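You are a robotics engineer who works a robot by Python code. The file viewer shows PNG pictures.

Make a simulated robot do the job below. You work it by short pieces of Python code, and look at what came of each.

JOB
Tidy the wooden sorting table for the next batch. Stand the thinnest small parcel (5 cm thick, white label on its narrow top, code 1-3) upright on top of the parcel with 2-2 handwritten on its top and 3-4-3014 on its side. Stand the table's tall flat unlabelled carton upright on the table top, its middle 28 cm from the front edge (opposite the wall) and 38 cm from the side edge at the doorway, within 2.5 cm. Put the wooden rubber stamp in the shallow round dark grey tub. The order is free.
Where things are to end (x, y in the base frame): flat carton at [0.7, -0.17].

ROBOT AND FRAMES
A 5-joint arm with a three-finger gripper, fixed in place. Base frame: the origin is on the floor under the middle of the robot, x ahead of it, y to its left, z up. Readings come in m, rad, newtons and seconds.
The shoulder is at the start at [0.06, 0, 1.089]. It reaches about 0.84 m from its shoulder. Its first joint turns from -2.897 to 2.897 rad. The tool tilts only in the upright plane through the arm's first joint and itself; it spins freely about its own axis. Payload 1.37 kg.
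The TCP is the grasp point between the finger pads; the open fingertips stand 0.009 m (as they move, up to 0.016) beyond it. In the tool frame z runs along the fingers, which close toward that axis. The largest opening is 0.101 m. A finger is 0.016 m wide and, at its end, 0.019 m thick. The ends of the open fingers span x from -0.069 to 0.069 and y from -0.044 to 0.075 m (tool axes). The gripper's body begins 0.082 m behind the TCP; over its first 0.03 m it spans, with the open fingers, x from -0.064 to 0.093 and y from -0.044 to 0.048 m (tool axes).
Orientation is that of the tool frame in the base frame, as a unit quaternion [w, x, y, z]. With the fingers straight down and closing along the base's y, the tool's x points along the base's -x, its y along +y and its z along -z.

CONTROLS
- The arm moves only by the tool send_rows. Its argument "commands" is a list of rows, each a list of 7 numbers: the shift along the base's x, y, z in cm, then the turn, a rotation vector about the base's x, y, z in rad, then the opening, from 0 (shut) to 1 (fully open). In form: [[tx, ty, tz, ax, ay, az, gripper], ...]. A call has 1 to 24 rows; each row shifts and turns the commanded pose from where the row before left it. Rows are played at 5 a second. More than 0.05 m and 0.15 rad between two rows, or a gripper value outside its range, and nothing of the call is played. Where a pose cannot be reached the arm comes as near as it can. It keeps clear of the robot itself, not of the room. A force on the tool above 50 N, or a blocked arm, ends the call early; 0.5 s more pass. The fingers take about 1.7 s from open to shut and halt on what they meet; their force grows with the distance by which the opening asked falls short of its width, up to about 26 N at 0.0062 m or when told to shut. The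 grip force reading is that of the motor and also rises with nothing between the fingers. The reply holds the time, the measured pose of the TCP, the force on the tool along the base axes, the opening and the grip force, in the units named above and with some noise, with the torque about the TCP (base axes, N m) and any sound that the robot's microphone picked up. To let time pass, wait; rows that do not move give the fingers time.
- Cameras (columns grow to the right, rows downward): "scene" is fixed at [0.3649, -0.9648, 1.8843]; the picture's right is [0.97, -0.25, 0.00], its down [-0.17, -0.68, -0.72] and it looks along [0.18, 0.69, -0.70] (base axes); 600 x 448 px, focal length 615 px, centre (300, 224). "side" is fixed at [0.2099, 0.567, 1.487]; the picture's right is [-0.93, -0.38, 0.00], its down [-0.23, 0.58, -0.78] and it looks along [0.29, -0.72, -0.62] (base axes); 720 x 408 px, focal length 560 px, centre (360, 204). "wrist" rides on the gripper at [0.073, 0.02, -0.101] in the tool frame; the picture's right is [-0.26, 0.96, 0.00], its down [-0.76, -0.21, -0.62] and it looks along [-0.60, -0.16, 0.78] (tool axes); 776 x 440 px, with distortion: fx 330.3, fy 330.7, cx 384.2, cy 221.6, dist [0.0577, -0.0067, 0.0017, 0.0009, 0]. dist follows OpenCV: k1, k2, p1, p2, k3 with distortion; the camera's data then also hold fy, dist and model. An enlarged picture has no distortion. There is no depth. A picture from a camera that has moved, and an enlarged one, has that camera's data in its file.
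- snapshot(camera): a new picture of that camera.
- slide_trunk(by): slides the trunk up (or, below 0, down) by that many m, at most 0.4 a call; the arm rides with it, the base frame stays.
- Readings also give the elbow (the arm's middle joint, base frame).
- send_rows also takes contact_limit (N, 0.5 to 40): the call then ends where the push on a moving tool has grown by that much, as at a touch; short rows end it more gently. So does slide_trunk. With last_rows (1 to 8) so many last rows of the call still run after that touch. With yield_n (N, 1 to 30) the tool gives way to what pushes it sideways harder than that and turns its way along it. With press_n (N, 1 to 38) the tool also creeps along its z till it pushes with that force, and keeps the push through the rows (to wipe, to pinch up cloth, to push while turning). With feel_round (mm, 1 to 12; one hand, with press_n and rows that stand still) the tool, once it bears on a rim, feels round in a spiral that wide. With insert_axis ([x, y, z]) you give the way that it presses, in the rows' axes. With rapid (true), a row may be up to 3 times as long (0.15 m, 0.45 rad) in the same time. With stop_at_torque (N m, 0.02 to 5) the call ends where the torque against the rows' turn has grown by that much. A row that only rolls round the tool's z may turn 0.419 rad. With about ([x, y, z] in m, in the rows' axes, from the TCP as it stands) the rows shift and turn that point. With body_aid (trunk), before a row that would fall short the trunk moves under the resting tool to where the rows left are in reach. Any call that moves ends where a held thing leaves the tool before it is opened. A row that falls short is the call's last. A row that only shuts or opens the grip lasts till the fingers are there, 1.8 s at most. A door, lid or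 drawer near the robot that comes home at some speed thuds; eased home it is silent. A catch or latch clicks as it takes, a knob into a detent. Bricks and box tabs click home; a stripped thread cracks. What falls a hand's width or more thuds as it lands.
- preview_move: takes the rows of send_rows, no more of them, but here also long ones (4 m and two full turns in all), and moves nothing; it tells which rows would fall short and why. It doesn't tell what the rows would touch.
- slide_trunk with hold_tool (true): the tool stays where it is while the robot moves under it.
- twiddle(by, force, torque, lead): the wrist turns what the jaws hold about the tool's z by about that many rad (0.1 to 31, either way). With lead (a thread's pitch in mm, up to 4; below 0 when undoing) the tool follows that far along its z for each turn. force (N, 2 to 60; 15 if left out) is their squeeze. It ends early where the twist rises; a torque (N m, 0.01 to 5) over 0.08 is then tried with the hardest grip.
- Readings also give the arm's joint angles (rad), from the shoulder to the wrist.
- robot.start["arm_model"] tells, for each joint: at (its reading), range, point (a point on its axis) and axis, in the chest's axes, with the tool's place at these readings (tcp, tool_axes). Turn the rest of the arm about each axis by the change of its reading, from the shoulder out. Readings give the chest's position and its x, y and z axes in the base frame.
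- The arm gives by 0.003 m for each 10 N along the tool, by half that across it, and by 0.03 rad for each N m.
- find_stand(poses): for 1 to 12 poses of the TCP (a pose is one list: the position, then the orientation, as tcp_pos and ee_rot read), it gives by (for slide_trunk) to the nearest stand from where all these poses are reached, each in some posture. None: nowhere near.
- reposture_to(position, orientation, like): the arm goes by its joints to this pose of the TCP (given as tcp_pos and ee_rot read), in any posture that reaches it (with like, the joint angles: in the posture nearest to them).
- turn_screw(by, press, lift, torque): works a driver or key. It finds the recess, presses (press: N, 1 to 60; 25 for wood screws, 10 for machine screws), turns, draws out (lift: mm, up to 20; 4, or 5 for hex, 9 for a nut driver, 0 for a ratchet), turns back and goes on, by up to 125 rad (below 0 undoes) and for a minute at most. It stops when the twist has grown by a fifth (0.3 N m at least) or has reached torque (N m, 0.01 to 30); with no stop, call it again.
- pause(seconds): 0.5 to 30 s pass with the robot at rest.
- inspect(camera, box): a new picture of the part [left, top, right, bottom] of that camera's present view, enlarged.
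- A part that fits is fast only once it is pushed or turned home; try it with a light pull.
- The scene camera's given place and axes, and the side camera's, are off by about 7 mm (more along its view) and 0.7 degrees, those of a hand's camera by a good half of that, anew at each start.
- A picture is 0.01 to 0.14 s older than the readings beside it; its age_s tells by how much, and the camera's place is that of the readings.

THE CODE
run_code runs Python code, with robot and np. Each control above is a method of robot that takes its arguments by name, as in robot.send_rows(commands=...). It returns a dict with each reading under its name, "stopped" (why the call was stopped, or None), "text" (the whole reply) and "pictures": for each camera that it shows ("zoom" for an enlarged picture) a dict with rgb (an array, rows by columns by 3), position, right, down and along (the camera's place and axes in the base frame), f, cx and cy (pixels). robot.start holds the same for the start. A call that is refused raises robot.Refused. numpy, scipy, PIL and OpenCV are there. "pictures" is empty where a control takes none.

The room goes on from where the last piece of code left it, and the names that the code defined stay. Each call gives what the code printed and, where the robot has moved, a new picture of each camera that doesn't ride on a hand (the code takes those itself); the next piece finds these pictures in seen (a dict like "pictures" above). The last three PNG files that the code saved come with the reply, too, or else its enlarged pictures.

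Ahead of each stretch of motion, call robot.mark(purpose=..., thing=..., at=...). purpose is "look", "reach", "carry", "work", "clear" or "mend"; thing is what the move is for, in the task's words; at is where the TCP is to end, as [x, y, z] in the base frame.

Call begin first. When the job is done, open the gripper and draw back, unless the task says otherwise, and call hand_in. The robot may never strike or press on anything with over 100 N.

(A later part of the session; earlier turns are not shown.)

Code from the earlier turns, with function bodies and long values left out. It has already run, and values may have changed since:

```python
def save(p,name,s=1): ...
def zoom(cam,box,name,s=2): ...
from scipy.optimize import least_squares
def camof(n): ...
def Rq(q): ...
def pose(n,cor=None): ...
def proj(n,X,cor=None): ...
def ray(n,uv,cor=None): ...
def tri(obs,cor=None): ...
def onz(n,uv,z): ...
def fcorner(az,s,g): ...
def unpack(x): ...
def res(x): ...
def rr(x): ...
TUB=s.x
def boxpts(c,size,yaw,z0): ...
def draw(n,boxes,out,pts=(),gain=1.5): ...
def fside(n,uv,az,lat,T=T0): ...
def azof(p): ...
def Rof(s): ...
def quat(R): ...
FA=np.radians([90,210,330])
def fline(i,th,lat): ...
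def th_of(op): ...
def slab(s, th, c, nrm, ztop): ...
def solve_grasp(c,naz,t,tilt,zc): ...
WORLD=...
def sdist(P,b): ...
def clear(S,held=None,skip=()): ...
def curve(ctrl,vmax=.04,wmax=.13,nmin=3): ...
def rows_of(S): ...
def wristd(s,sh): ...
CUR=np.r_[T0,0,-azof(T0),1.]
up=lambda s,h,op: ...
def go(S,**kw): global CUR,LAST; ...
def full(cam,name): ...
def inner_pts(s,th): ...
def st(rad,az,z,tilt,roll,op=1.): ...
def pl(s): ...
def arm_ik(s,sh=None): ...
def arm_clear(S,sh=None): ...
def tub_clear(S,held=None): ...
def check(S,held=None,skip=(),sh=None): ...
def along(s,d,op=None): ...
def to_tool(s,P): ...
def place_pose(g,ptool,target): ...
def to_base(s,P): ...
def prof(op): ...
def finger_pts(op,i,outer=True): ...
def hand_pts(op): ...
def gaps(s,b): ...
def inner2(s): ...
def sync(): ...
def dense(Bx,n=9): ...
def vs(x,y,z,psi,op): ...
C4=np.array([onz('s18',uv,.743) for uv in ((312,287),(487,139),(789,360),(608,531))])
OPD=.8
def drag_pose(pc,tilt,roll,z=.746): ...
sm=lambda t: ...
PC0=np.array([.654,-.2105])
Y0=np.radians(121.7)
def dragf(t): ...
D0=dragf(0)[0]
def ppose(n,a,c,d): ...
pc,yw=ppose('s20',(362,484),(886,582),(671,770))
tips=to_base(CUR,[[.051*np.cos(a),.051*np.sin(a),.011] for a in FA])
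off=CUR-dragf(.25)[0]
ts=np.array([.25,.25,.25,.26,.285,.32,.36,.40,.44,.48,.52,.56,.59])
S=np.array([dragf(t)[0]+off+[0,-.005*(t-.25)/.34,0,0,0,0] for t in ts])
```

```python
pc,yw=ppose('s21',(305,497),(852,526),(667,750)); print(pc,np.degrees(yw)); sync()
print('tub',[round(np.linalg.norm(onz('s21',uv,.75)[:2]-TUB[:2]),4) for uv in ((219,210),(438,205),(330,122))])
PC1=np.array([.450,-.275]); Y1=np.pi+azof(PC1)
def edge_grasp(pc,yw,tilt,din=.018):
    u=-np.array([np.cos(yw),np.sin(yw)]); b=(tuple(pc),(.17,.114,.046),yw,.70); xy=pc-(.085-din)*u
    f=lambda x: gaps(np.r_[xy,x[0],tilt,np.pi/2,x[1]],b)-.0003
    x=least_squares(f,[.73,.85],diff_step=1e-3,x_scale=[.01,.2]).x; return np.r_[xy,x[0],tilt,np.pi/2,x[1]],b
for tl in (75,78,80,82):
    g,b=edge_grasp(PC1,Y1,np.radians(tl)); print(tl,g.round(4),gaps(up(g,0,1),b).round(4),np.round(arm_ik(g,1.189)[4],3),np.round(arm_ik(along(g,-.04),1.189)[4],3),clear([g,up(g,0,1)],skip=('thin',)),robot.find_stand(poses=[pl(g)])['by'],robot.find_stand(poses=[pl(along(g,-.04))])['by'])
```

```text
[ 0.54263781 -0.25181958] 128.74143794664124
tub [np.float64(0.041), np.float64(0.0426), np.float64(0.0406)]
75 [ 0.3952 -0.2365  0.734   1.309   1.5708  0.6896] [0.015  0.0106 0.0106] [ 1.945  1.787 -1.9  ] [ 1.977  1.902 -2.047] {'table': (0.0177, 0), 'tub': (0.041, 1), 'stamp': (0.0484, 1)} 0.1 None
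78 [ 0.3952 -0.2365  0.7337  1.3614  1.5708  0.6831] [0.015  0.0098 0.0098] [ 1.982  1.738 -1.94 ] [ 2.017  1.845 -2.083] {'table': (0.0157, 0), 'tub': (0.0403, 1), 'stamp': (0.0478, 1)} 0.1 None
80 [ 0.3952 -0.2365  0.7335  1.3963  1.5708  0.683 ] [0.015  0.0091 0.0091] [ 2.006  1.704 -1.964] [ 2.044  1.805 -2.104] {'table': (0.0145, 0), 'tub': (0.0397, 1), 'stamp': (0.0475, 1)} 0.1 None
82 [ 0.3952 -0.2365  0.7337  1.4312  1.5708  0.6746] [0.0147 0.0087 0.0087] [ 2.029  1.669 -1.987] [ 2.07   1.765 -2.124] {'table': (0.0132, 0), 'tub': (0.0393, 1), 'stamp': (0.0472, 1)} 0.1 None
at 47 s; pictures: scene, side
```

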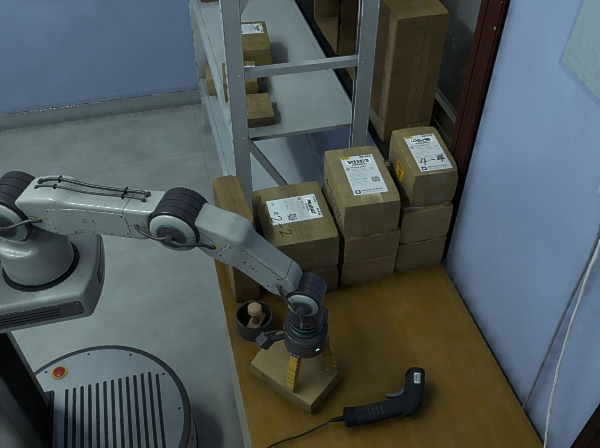

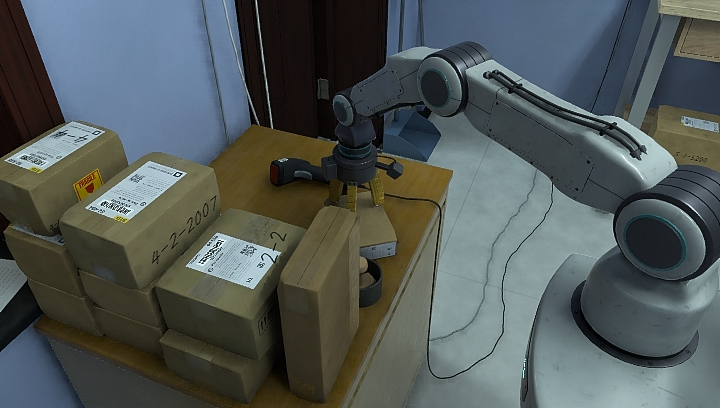

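```python
R2=lambda a: np.array([[np.cos(a),-np.sin(a)],[np.sin(a),np.cos(a)]])
rel=R2(-yw)@(CUR[:2]-pc); psi0=azof(CUR)+CUR[4]; c0=CUR.copy()
def drag2(t):
    p=pc+(PC1-pc)*np.array([t,t+.3*t*(1-t)]); y=yw+(Y1-yw)*t; xy=p+R2(y)@rel
    return np.r_[xy,c0[2],c0[3]*(1-t),psi0+y-yw-azof(xy),OPD],p,y
ts=[0,.04,.12,.22,.33,.44,.55,.66,.77,.87,.95,1]
for t in ts:
    s,p,y=drag2(t); bx=dense(boxpts(p,(.17,.114,.046),y,.70)); d=np.linalg.norm(bx[:,:2]-TUB[:2],axis=1).min()-.042; assert d>.008 and bx[:,1].min()>-.38
S=np.array([drag2(t)[0] for t in ts])
robot.mark(purpose='mend',thing='thinnest small parcel 1-3 (slide to the front edge)',at=S[-1][:3].round(4).tolist())
r=go(S,press_n=8,insert_axis=[0,0,-1]); sync()
full('wrist','w19'); zoom('scene',[170,290,370,440],'s22'); zoom('side',[300,130,540,290],'d19')
```

```text
clock: 49.8
tcp_pos: [0.4686, -0.2849, 0.7592]
ee_rot: [0.002, -0.272, 0.962, -0.002]
wrist_force: [3.9, 1.0, 8.8]
moment: [0.15, 0.12, -0.14]
width: 0.0789
grip_force: 2.0
joint angles: [0.606, 1.152, 0.0, 1.408, 0.0, 0.578, -1.155]
elbow: [0.3254, -0.1819, 1.1925]
joints allow a turn about the tool's z of: [4.014, -1.745]
trunk travel left (down, up): [-0.488, 0.102]
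chest position: [0.0003, -0.0002, 1.0882]
chest axes: [[1.0, 0.0001, 0.0], [-0.0001, 1.0, -0.0002], [0.0, 0.0002, 1.0]]
pos err [ 0.001  -0.0026  0.0006] rot err [-0.0027 -0.005  -0.0084]
w19 (443, 776, 3) 340.3 385.5 223.4
s22 (448, 600, 3) 1838.1 389.6 -197.1
d19 (408, 720, 3) 1429.2 207.0 188.7
at 50 s; pictures: scene, side, w19.png, s22.png, d19.png
```

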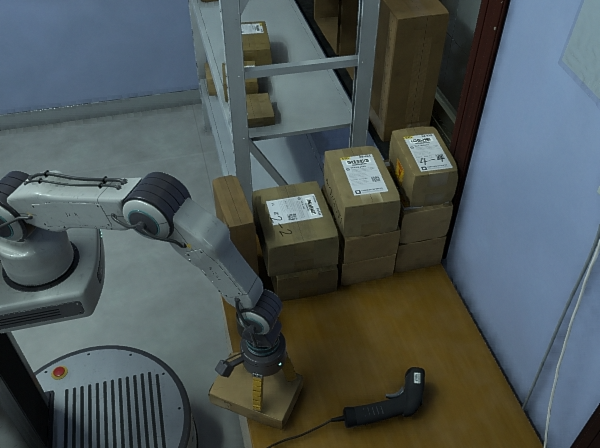

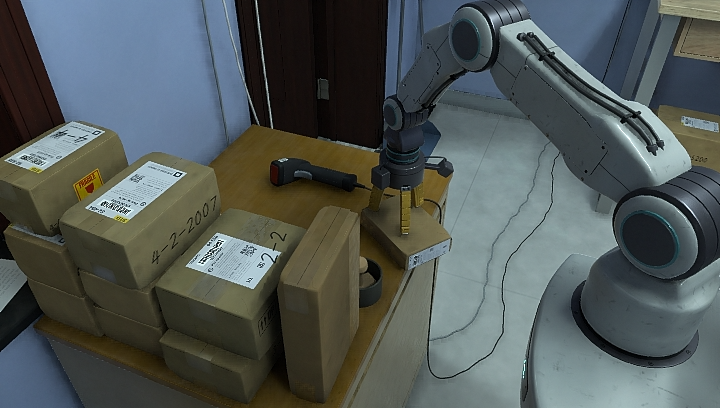

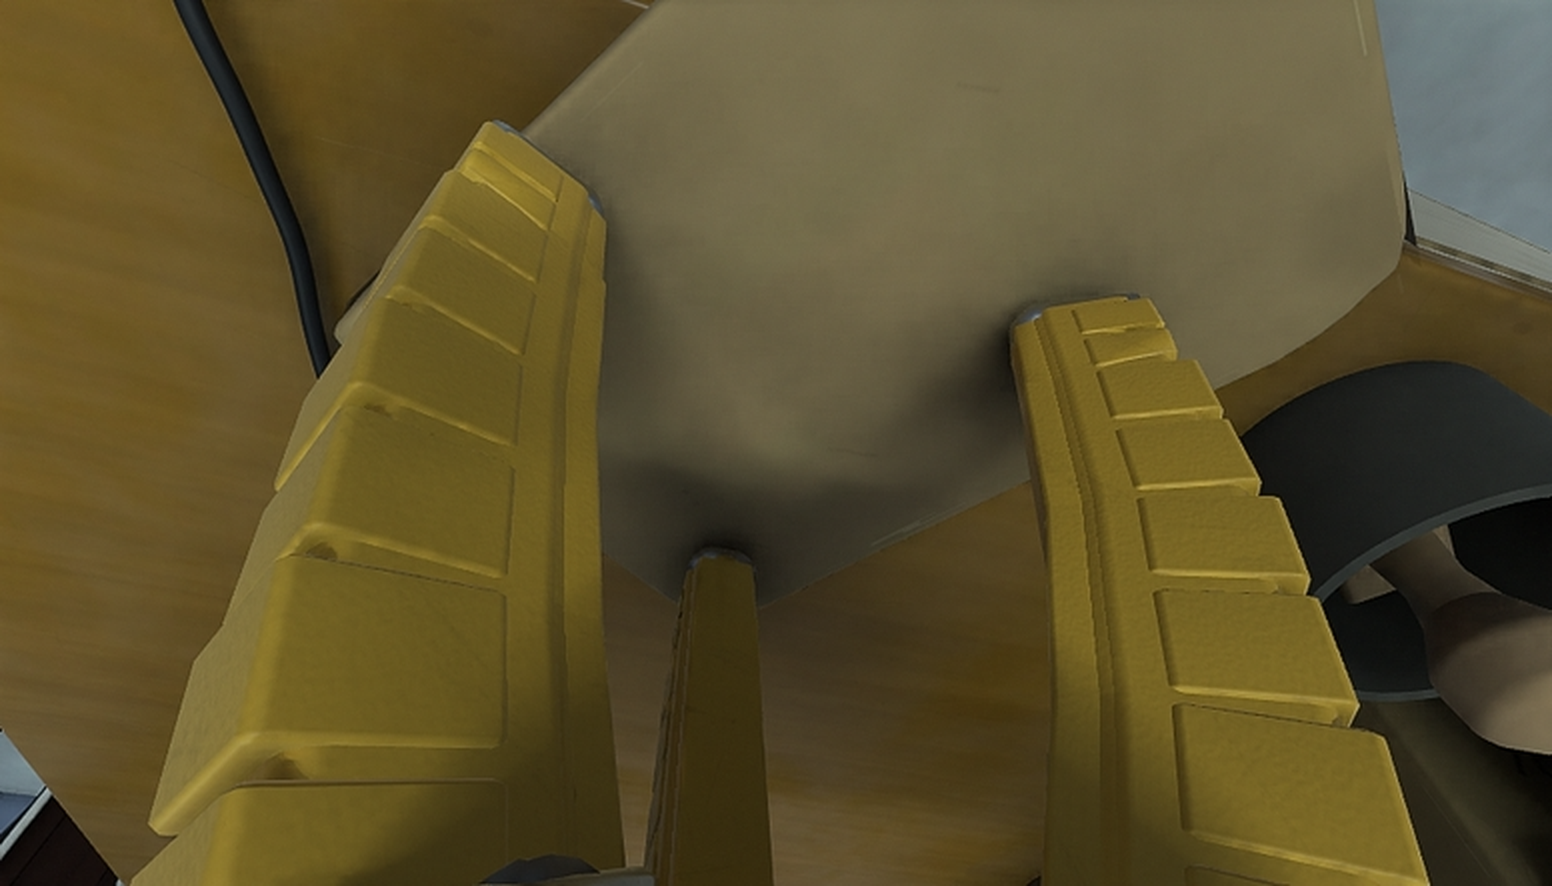

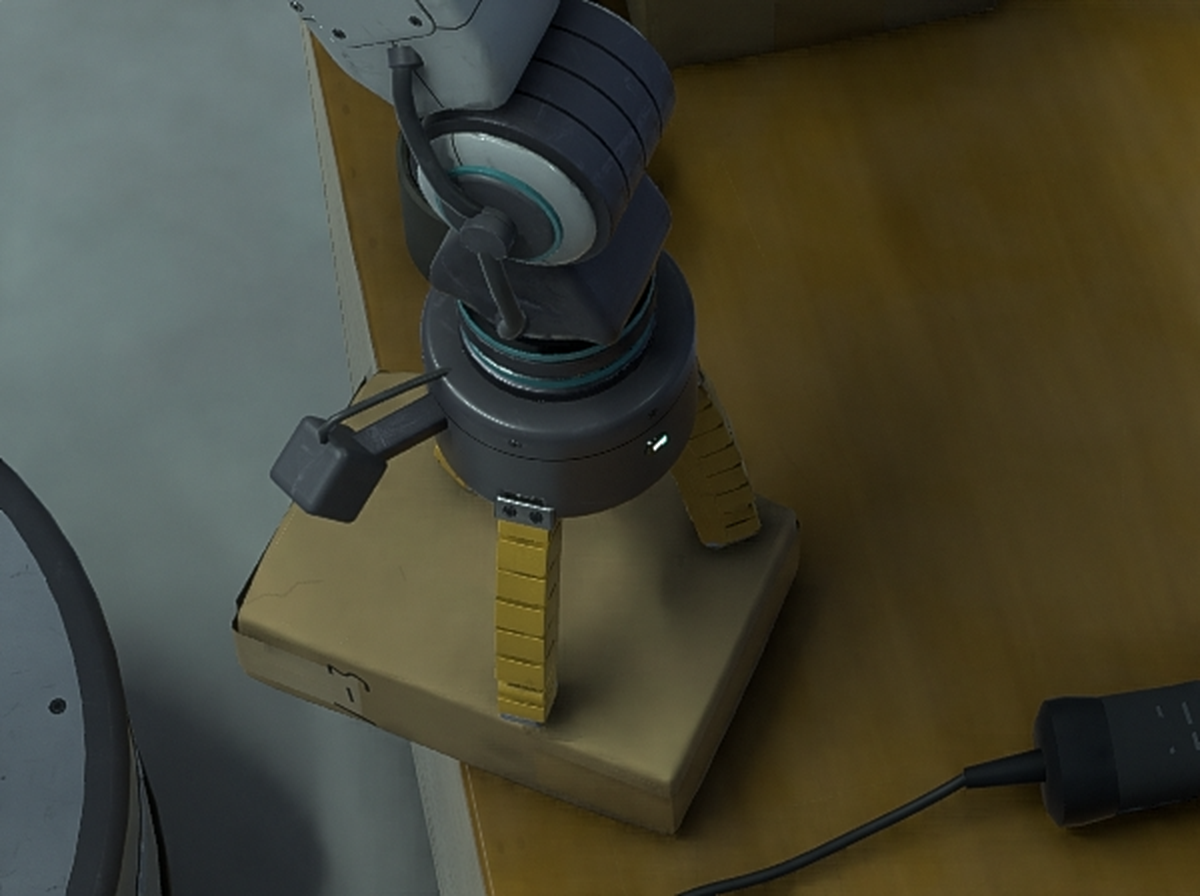

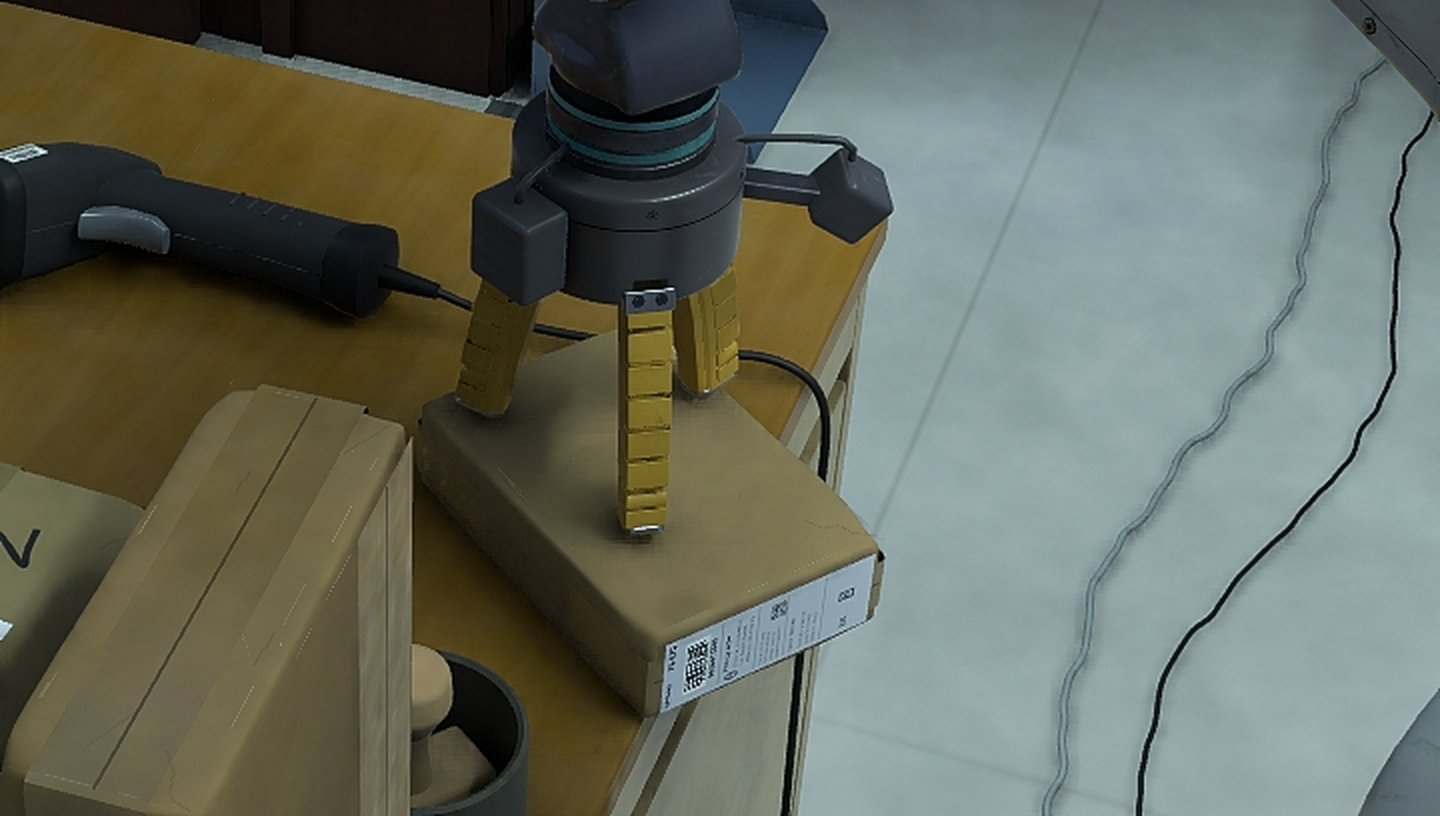

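```python
pc,yw=ppose('s22',(238,610),(798,514),(673,785)); print(pc,np.degrees(yw),np.degrees(np.pi+azof(pc)))
robot.mark(purpose='mend',thing='thinnest small parcel 1-3 (grip its overhanging label end)',at=edge_grasp(pc,yw,np.radians(80))[0][:3].round(4).tolist())
r=go(np.array([CUR,up(CUR,.003,OPD),up(CUR,.009,OPD)])); sync()
zoom('scene',[170,290,370,440],'s23'); zoom('side',[340,180,520,282],'d20')
```

```text
[ 0.45230195 -0.27527198] 143.4055900063362 145.01476642413817
clock: 50.6
tcp_pos: [0.4659, -0.2823, 0.7642]
ee_rot: [0.0, -0.276, 0.961, 0.0]
wrist_force: [0.2, 0.0, 0.0]
moment: [-0.03, 0.0, 0.02]
width: 0.0784
grip_force: 1.9
joint angles: [0.607, 1.134, 0.0, 1.426, 0.0, 0.583, -1.166]
elbow: [0.322, -0.1847, 1.2008]
joints allow a turn about the tool's z of: [4.014, -1.745]
trunk travel left (down, up): [-0.488, 0.102]
chest position: [0.0003, -0.0006, 1.0881]
chest axes: [[1.0, -0.0001, -0.0001], [0.0001, 1.0, 0.0002], [0.0001, -0.0002, 1.0]]
pos err [-0.0027  0.0026 -0.004 ] rot err [0.    0.    0.003]
s23 (448, 600, 3) 1838.1 389.6 -197.1
d20 (408, 720, 3) 2241.9 80.0 96.0
at 51 s; pictures: scene, side, s23.png, d20.png
```

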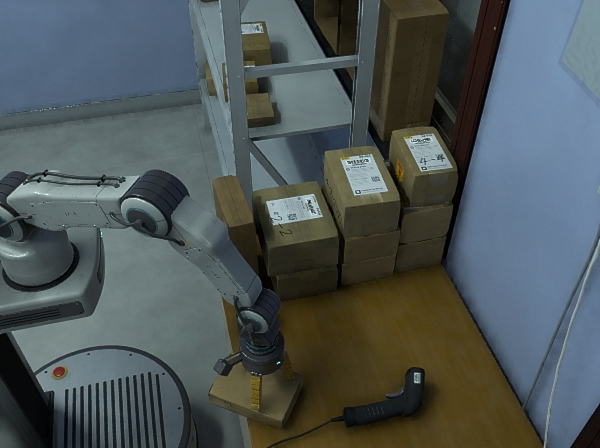

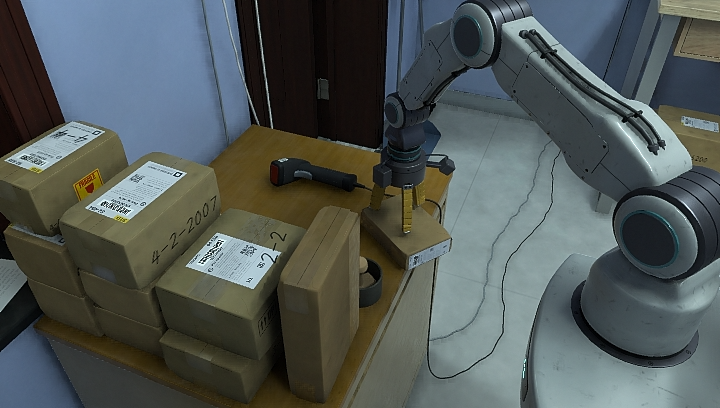

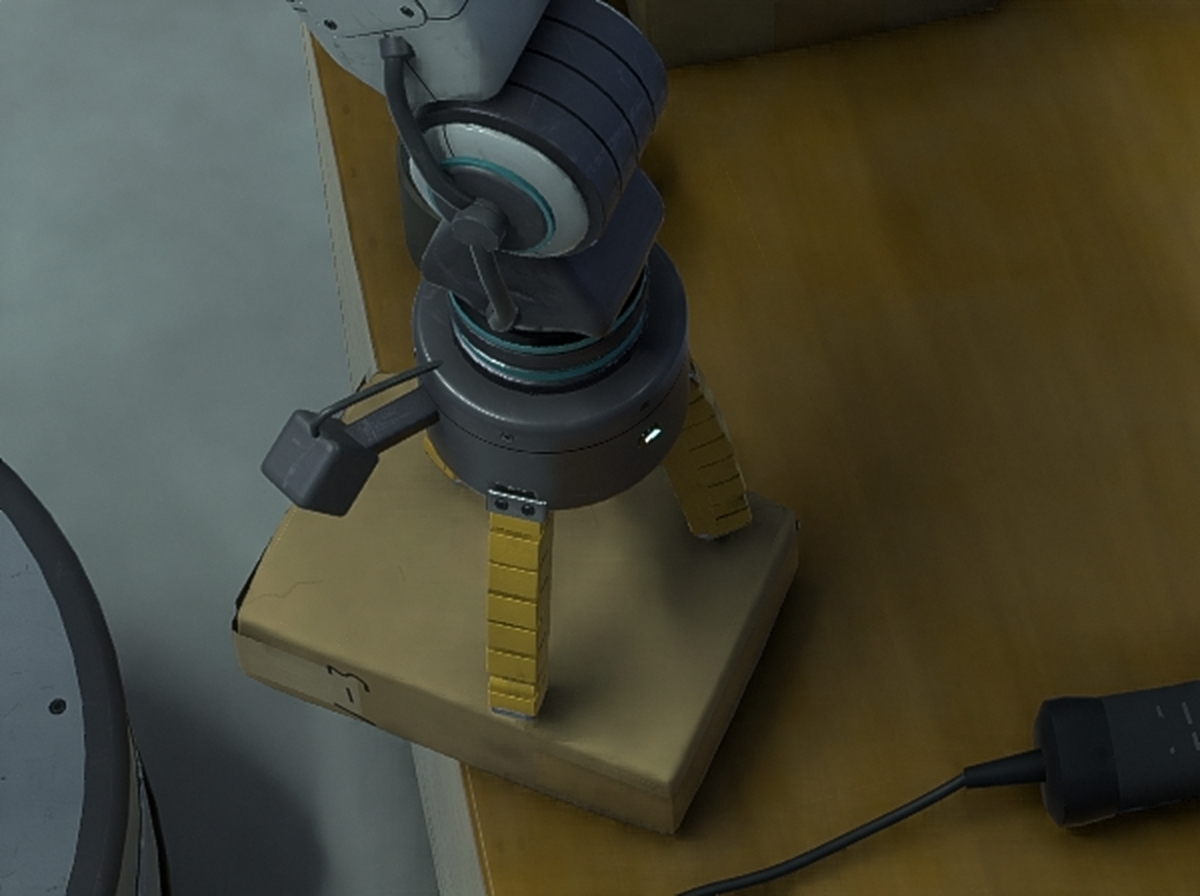

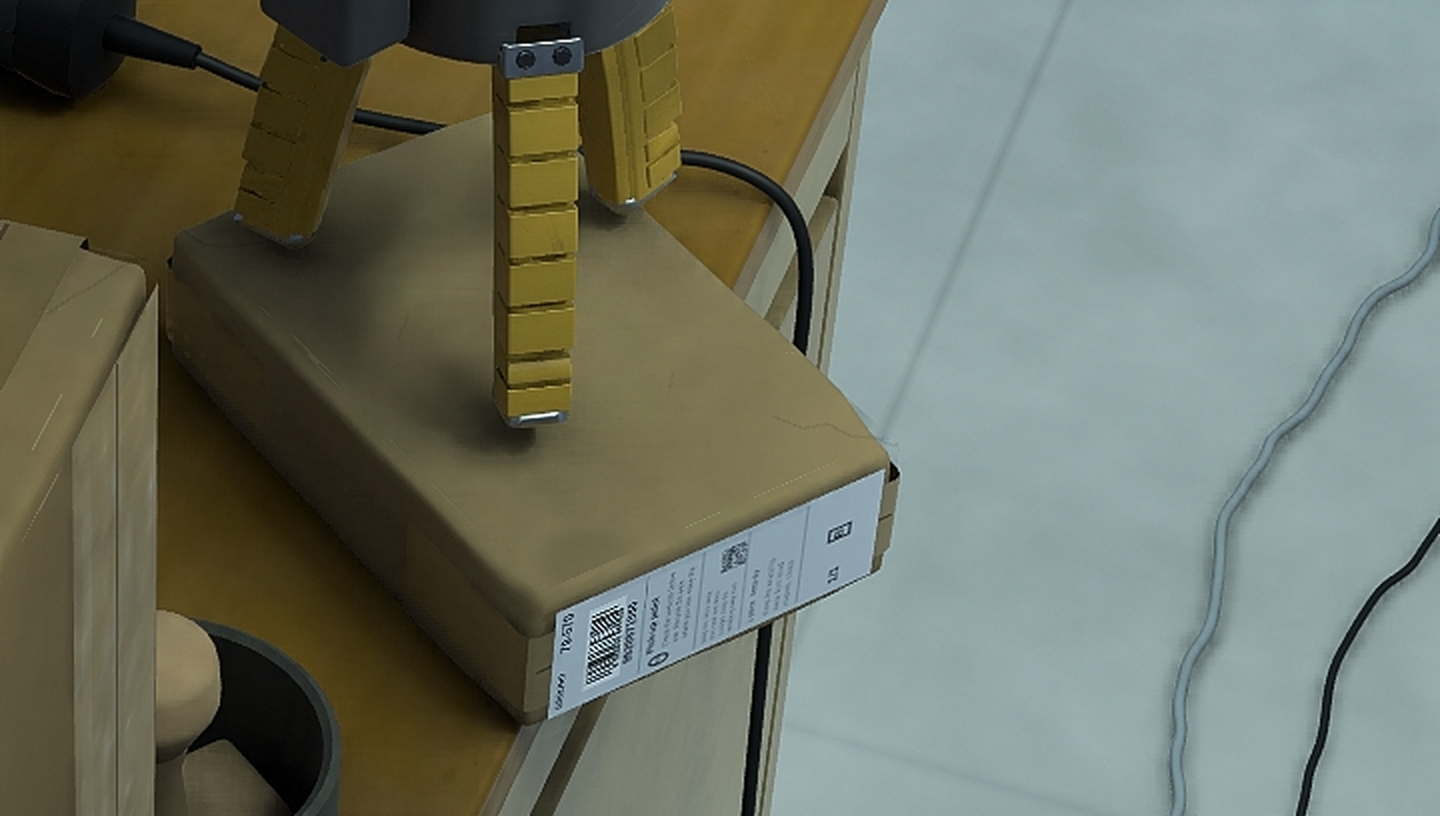

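```python
LB=np.array([onz('d20',uv,z) for uv,z in (((547,718),.705),((556,611),.7415),((885,469),.7415),((870,571),.705))]); print(LB.round(4),LB.mean(0))
e=LB[0]+LB[1]-LB[2]-LB[3]; yl=np.arctan2(e[1],e[0])+np.pi/2; print(np.degrees(yl),LB.mean(0)[:2]-.0855*np.array([np.cos(yl),np.sin(yl)]))
r=robot.slide_trunk(by=.1); LAST=r; print(r['text']); sync(); SH=r['chest position'][2]
PC=(pc+LB.mean(0)[:2]-.0855*np.array([np.cos(yl),np.sin(yl)]))/2; PY=(yl+yw)/2
GE,WORLD['thin']=edge_grasp(PC,PY,np.radians(80),.019); print(GE)
ur=np.array([np.cos(azof(GE)),np.sin(azof(GE)),0])
def ge(du,dz,tl,op=1,roll=90): return np.r_[GE[:3]+du*ur+[0,0,dz],np.radians(tl),np.radians(roll),op]
PRE=ge(-.012,.004,66)
SA=curve([CUR,ge(.02,.11,20,.95,82),ge(-.018,.06,48),PRE]); check(SA)
SB=curve([PRE,ge(-.007,.001,75),ge(0,0,80)],wmax=.09); check(SB)
for s in np.vstack([SA,SB[1:]]): print(s.round(3),np.round(arm_ik(s)[4],2),gaps(s,WORLD['thin']).round(4))
print(robot.preview_move(commands=rows_of(np.vstack([SA,SB[1:]])))['text'])
```

```text
[[ 0.4132 -0.1862  0.705 ]
 [ 0.4132 -0.1861  0.7415]
 [ 0.3532 -0.2657  0.7415]
 [ 0.3535 -0.2673  0.705 ]] [ 0.38326778 -0.22632378  0.72325   ]
143.3405588581708 [ 0.45185575 -0.27737219]
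clock: 52.4
tcp_pos: [0.466, -0.2834, 0.8634]
ee_rot: [0.0, -0.276, 0.961, 0.0]
wrist_force: [-0.2, 0.6, 0.6]
moment: [0.01, -0.02, 0.0]
width: 0.0784
grip_force: 1.8
joint angles: [0.609, 1.136, 0.0, 1.424, 0.0, 0.583, -1.168]
elbow: [0.3241, -0.1833, 1.3017]
trunk travel left (down, up): [-0.588, 0.002]
chest position: [0.0003, -0.0002, 1.1893]
chest axes: [[1.0, 0.0, -0.0002], [0.0, 1.0, 0.0002], [0.0002, -0.0002, 1.0]]
[ 0.3991114  -0.23694635  0.73350036  1.3962634   1.57079633  0.68301786]
12 rows hand {'thin': (0.0125, 12), 'table': (0.037, 12), 'stamp': (0.0455, 12), 'tub': (0.0393, 12)} arm ({}, 0.5041) tub 0.0474
5 rows hand {'thin': (0.0089, 5), 'table': (0.014, 5), 'tub': (0.039, 3), 'stamp': (0.0455, 0)} arm ({}, 0.4535) tub 0.0468
[ 0.466 -0.283  0.863  0.     1.164  0.8  ] [1.14 1.42 0.58] [0.1084 0.1084 0.1084]
[ 0.461 -0.28   0.861  0.033  1.189  0.814] [1.12 1.49 0.5 ] [0.1048 0.1076 0.1065]
[ 0.452 -0.274  0.857  0.101  1.236  0.839] [1.08 1.63 0.32] [0.0968 0.1057 0.1024]
[ 0.44  -0.265  0.849  0.207  1.3    0.874] [1.06 1.81 0.06] [0.0831 0.1017 0.096 ]
[ 0.429 -0.257  0.84   0.317  1.357  0.903] [ 1.07  1.96 -0.2 ] [0.0676 0.0963 0.0892]
[ 0.419 -0.251  0.83   0.43   1.408  0.928] [ 1.11  2.08 -0.48] [0.0514 0.0895 0.082 ]
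[ 0.41  -0.244  0.819  0.546  1.453  0.949] [ 1.18  2.17 -0.76] [0.0365 0.0811 0.0742]
[ 0.402 -0.239  0.806  0.664  1.491  0.967] [ 1.29  2.21 -1.03] [0.0255 0.0712 0.0655]
[ 0.396 -0.235  0.792  0.784  1.523  0.981] [ 1.42  2.22 -1.28] [0.024  0.0596 0.0557]
[ 0.392 -0.232  0.776  0.905  1.548  0.991] [ 1.56  2.18 -1.5 ] [0.0233 0.0462 0.0441]
[ 0.389 -0.23   0.758  1.028  1.564  0.998] [ 1.7   2.08 -1.67] [0.0196 0.0308 0.0301]
[ 0.389 -0.23   0.745  1.111  1.57   1.   ] [ 1.79  1.99 -1.76] [0.0209 0.0191 0.019 ]
[ 0.389 -0.23   0.738  1.152  1.571  1.   ] [ 1.84  1.94 -1.79] [0.0233 0.0125 0.0125]
[ 0.39  -0.231  0.737  1.179  1.571  1.   ] [ 1.86  1.92 -1.81] [0.0222 0.0124 0.0124]
[ 0.392 -0.232  0.736  1.233  1.571  1.   ] [ 1.9   1.87 -1.86] [0.0202 0.012  0.012 ]
[ 0.395 -0.234  0.735  1.315  1.571  1.   ] [ 1.95  1.79 -1.91] [0.0173 0.0112 0.0112]
[ 0.397 -0.236  0.734  1.369  1.571  1.   ] [ 1.99  1.73 -1.94] [0.0152 0.0098 0.0098]
[ 0.399 -0.237  0.734  1.396  1.571  1.   ] [ 2.    1.7  -1.95] [0.0142 0.0091 0.0089]
every row is in reach
at 52 s; pictures: scene, side
```

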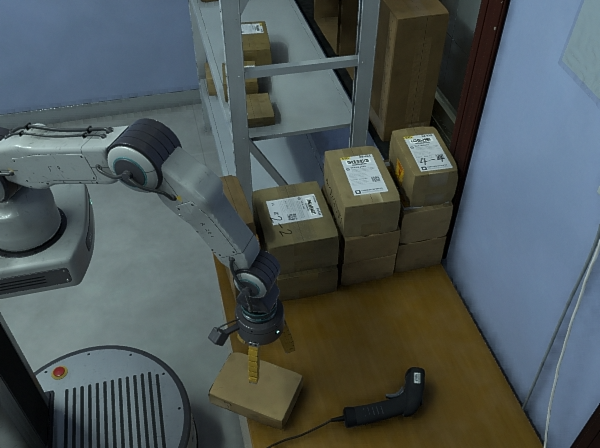

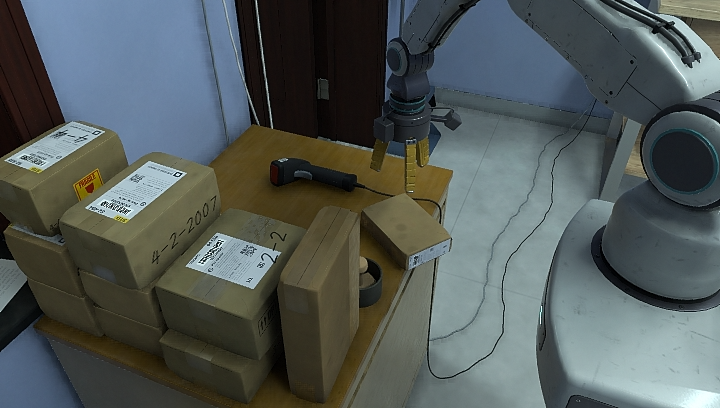

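```python
SA=curve([CUR,ge(.018,.11,20,.97,82),ge(-.02,.06,48),PRE],wmax=.105); check(SA)
r=go(SA)
full('wrist','w20'); zoom('scene',[120,280,320,430],'s24'); zoom('side',[340,170,560,310],'d21')
for n,o_ in (('w20','o1.png'),('s24','o2.png'),('d21','o3.png')): draw(n,[boxpts(*WORLD['thin'])],o_,list(inner2(CUR)[::2])+list(LB),gain=1.2)
```

```text
14 rows hand {'thin': (0.0125, 14), 'table': (0.037, 14), 'stamp': (0.0455, 14), 'tub': (0.0393, 14)} arm ({}, 0.5041) tub 0.0474
clock: 55.6
tcp_pos: [0.3891, -0.2303, 0.7392]
ee_rot: [0.252, -0.388, 0.744, -0.482]
wrist_force: [0.1, -0.6, -0.2]
moment: [0.0, 0.03, 0.01]
width: 0.096
grip_force: 0.1
joint angles: [0.609, 1.836, 0.0, 1.95, 0.0, -1.794, -1.569]
elbow: [0.3188, -0.1816, 1.0642]
joints allow a turn about the tool's z of: [4.538, -1.396]
trunk travel left (down, up): [-0.588, 0.002]
chest position: [-0.0001, 0.0001, 1.1893]
chest axes: [[1.0, 0.0, 0.0002], [0.0, 1.0, -0.0001], [-0.0002, 0.0001, 1.0]]
pos err [-0.0002 -0.0002  0.0017] rot err [ 0.0017  0.0009 -0.0003]
w20 (443, 776, 3) 340.3 385.5 223.4
s24 (448, 600, 3) 1838.1 538.9 -167.3
d21 (408, 720, 3) 1633.4 97.7 99.1
at 56 s; pictures: scene, side, o1.png, o2.png, o3.png
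```

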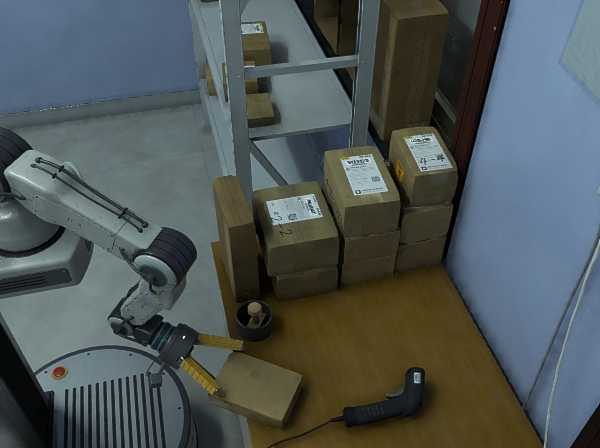

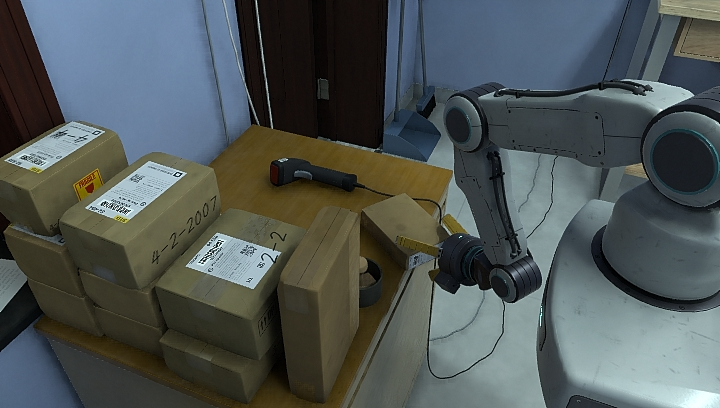

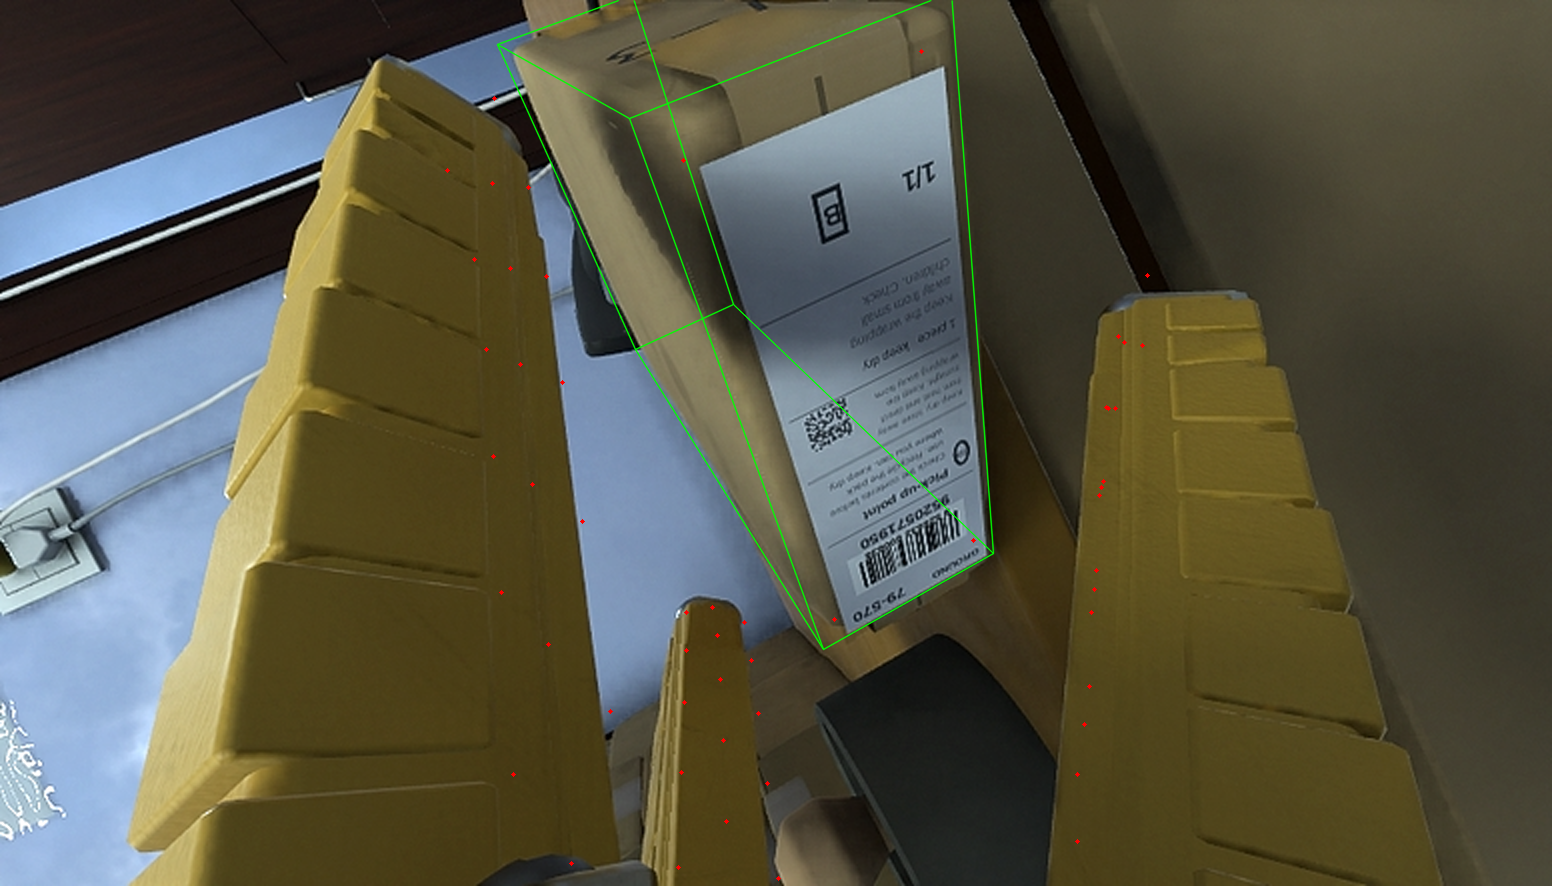

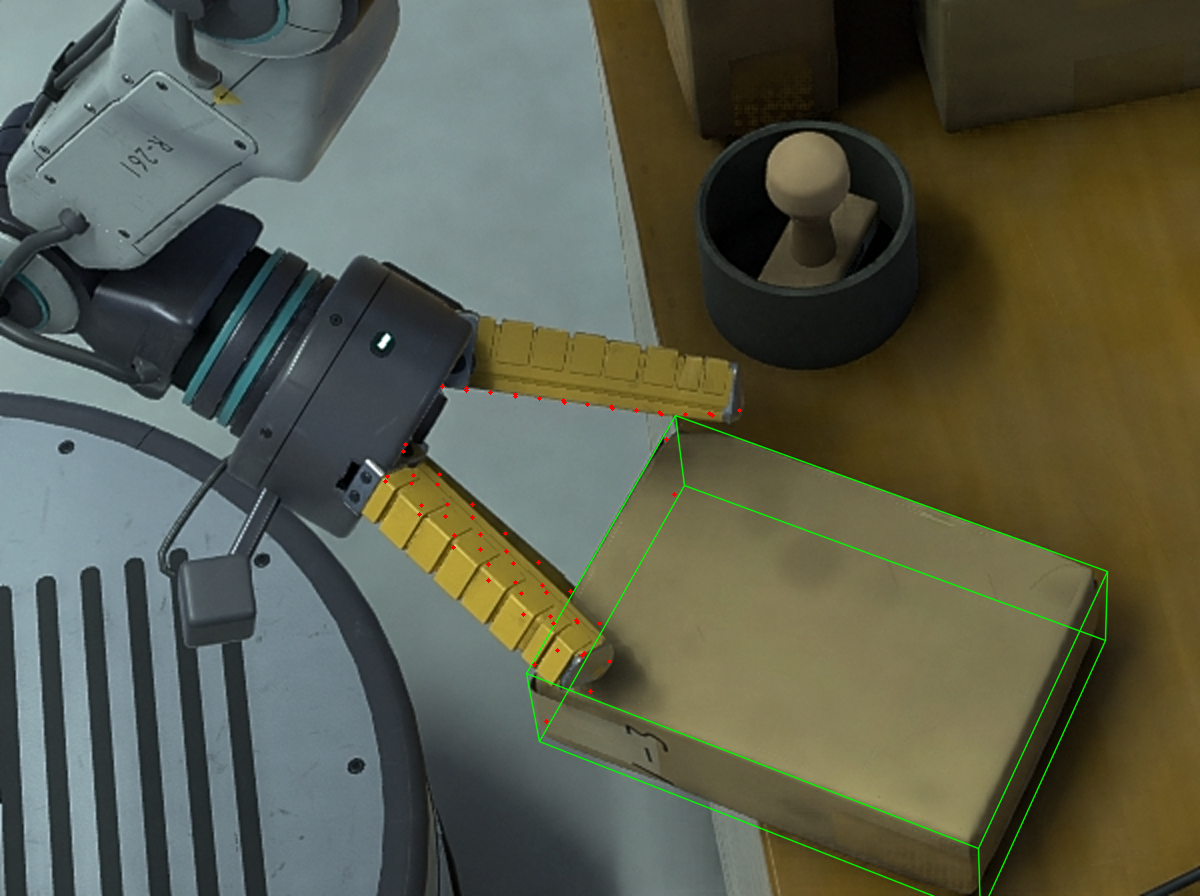

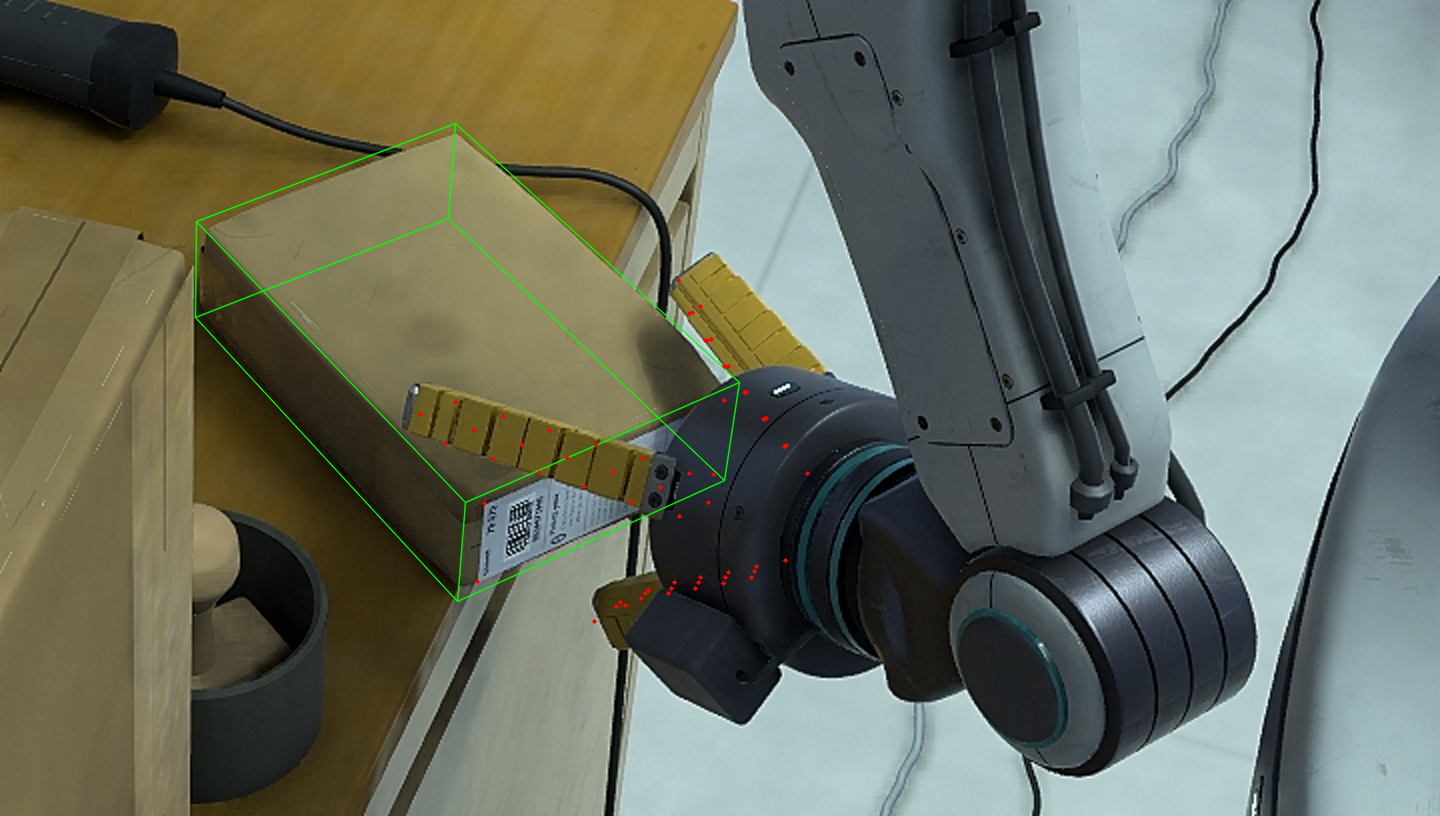

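```python
for tl in (82,81,80):
    G1=ge(.003,-.0005,tl); G1[:2]+=.001*np.array([-ur[1],ur[0]])
    SB=curve([CUR,ge(-.005,.001,75),G1],wmax=.08)
    t=robot.preview_move(commands=rows_of(SB))['text']; print(tl,t)
    if 'every row' in t: break
check(np.vstack([SB,up(G1,0,.7),up(G1,0,.6)]))
S=np.vstack([SB,[up(G1,0,o) for o in (.80,.72,.65,.5,.5,.5)]])
r=go(S)
full('wrist','w21'); zoom('scene',[120,280,320,430],'s25'); zoom('side',[340,170,560,310],'d22')
```

```text
82 every row is in reach
8 rows hand {'thin': (-0.003, 8), 'table': (0.0057, 8), 'tub': (0.0385, 6), 'stamp': (0.0455, 0)} arm ({}, 0.4621) tub 0.046
clock: 59.8
tcp_pos: [0.4019, -0.2372, 0.7355]
ee_rot: [0.307, -0.348, 0.664, -0.587]
wrist_force: [0.4, -0.4, 2.8]
mean force: [0.1, -0.07, 0.13]
moment: [-0.22, -0.49, 0.0]
width: 0.063
grip_force: 23.7
joint angles: [0.607, 2.028, 0.0, 1.649, 0.0, -1.983, -1.571]
elbow: [0.2948, -0.1632, 1.0082]
joints allow a turn about the tool's z of: [4.538, -1.396]
trunk travel left (down, up): [-0.588, 0.002]
chest position: [-0.0006, -0.0005, 1.1892]
chest axes: [[1.0, 0.0, 0.0004], [0.0, 1.0, -0.0002], [-0.0004, 0.0002, 1.0]]
pos err [-0.0002  0.0006  0.0025] rot err [-0.0099 -0.0129 -0.    ]
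w21 (443, 776, 3) 340.3 385.5 223.4
s25 (448, 600, 3) 1838.1 538.9 -167.3
d22 (408, 720, 3) 1633.4 97.7 99.1
at 60 s; pictures: scene, side, w21.png, s25.png, d22.png
```

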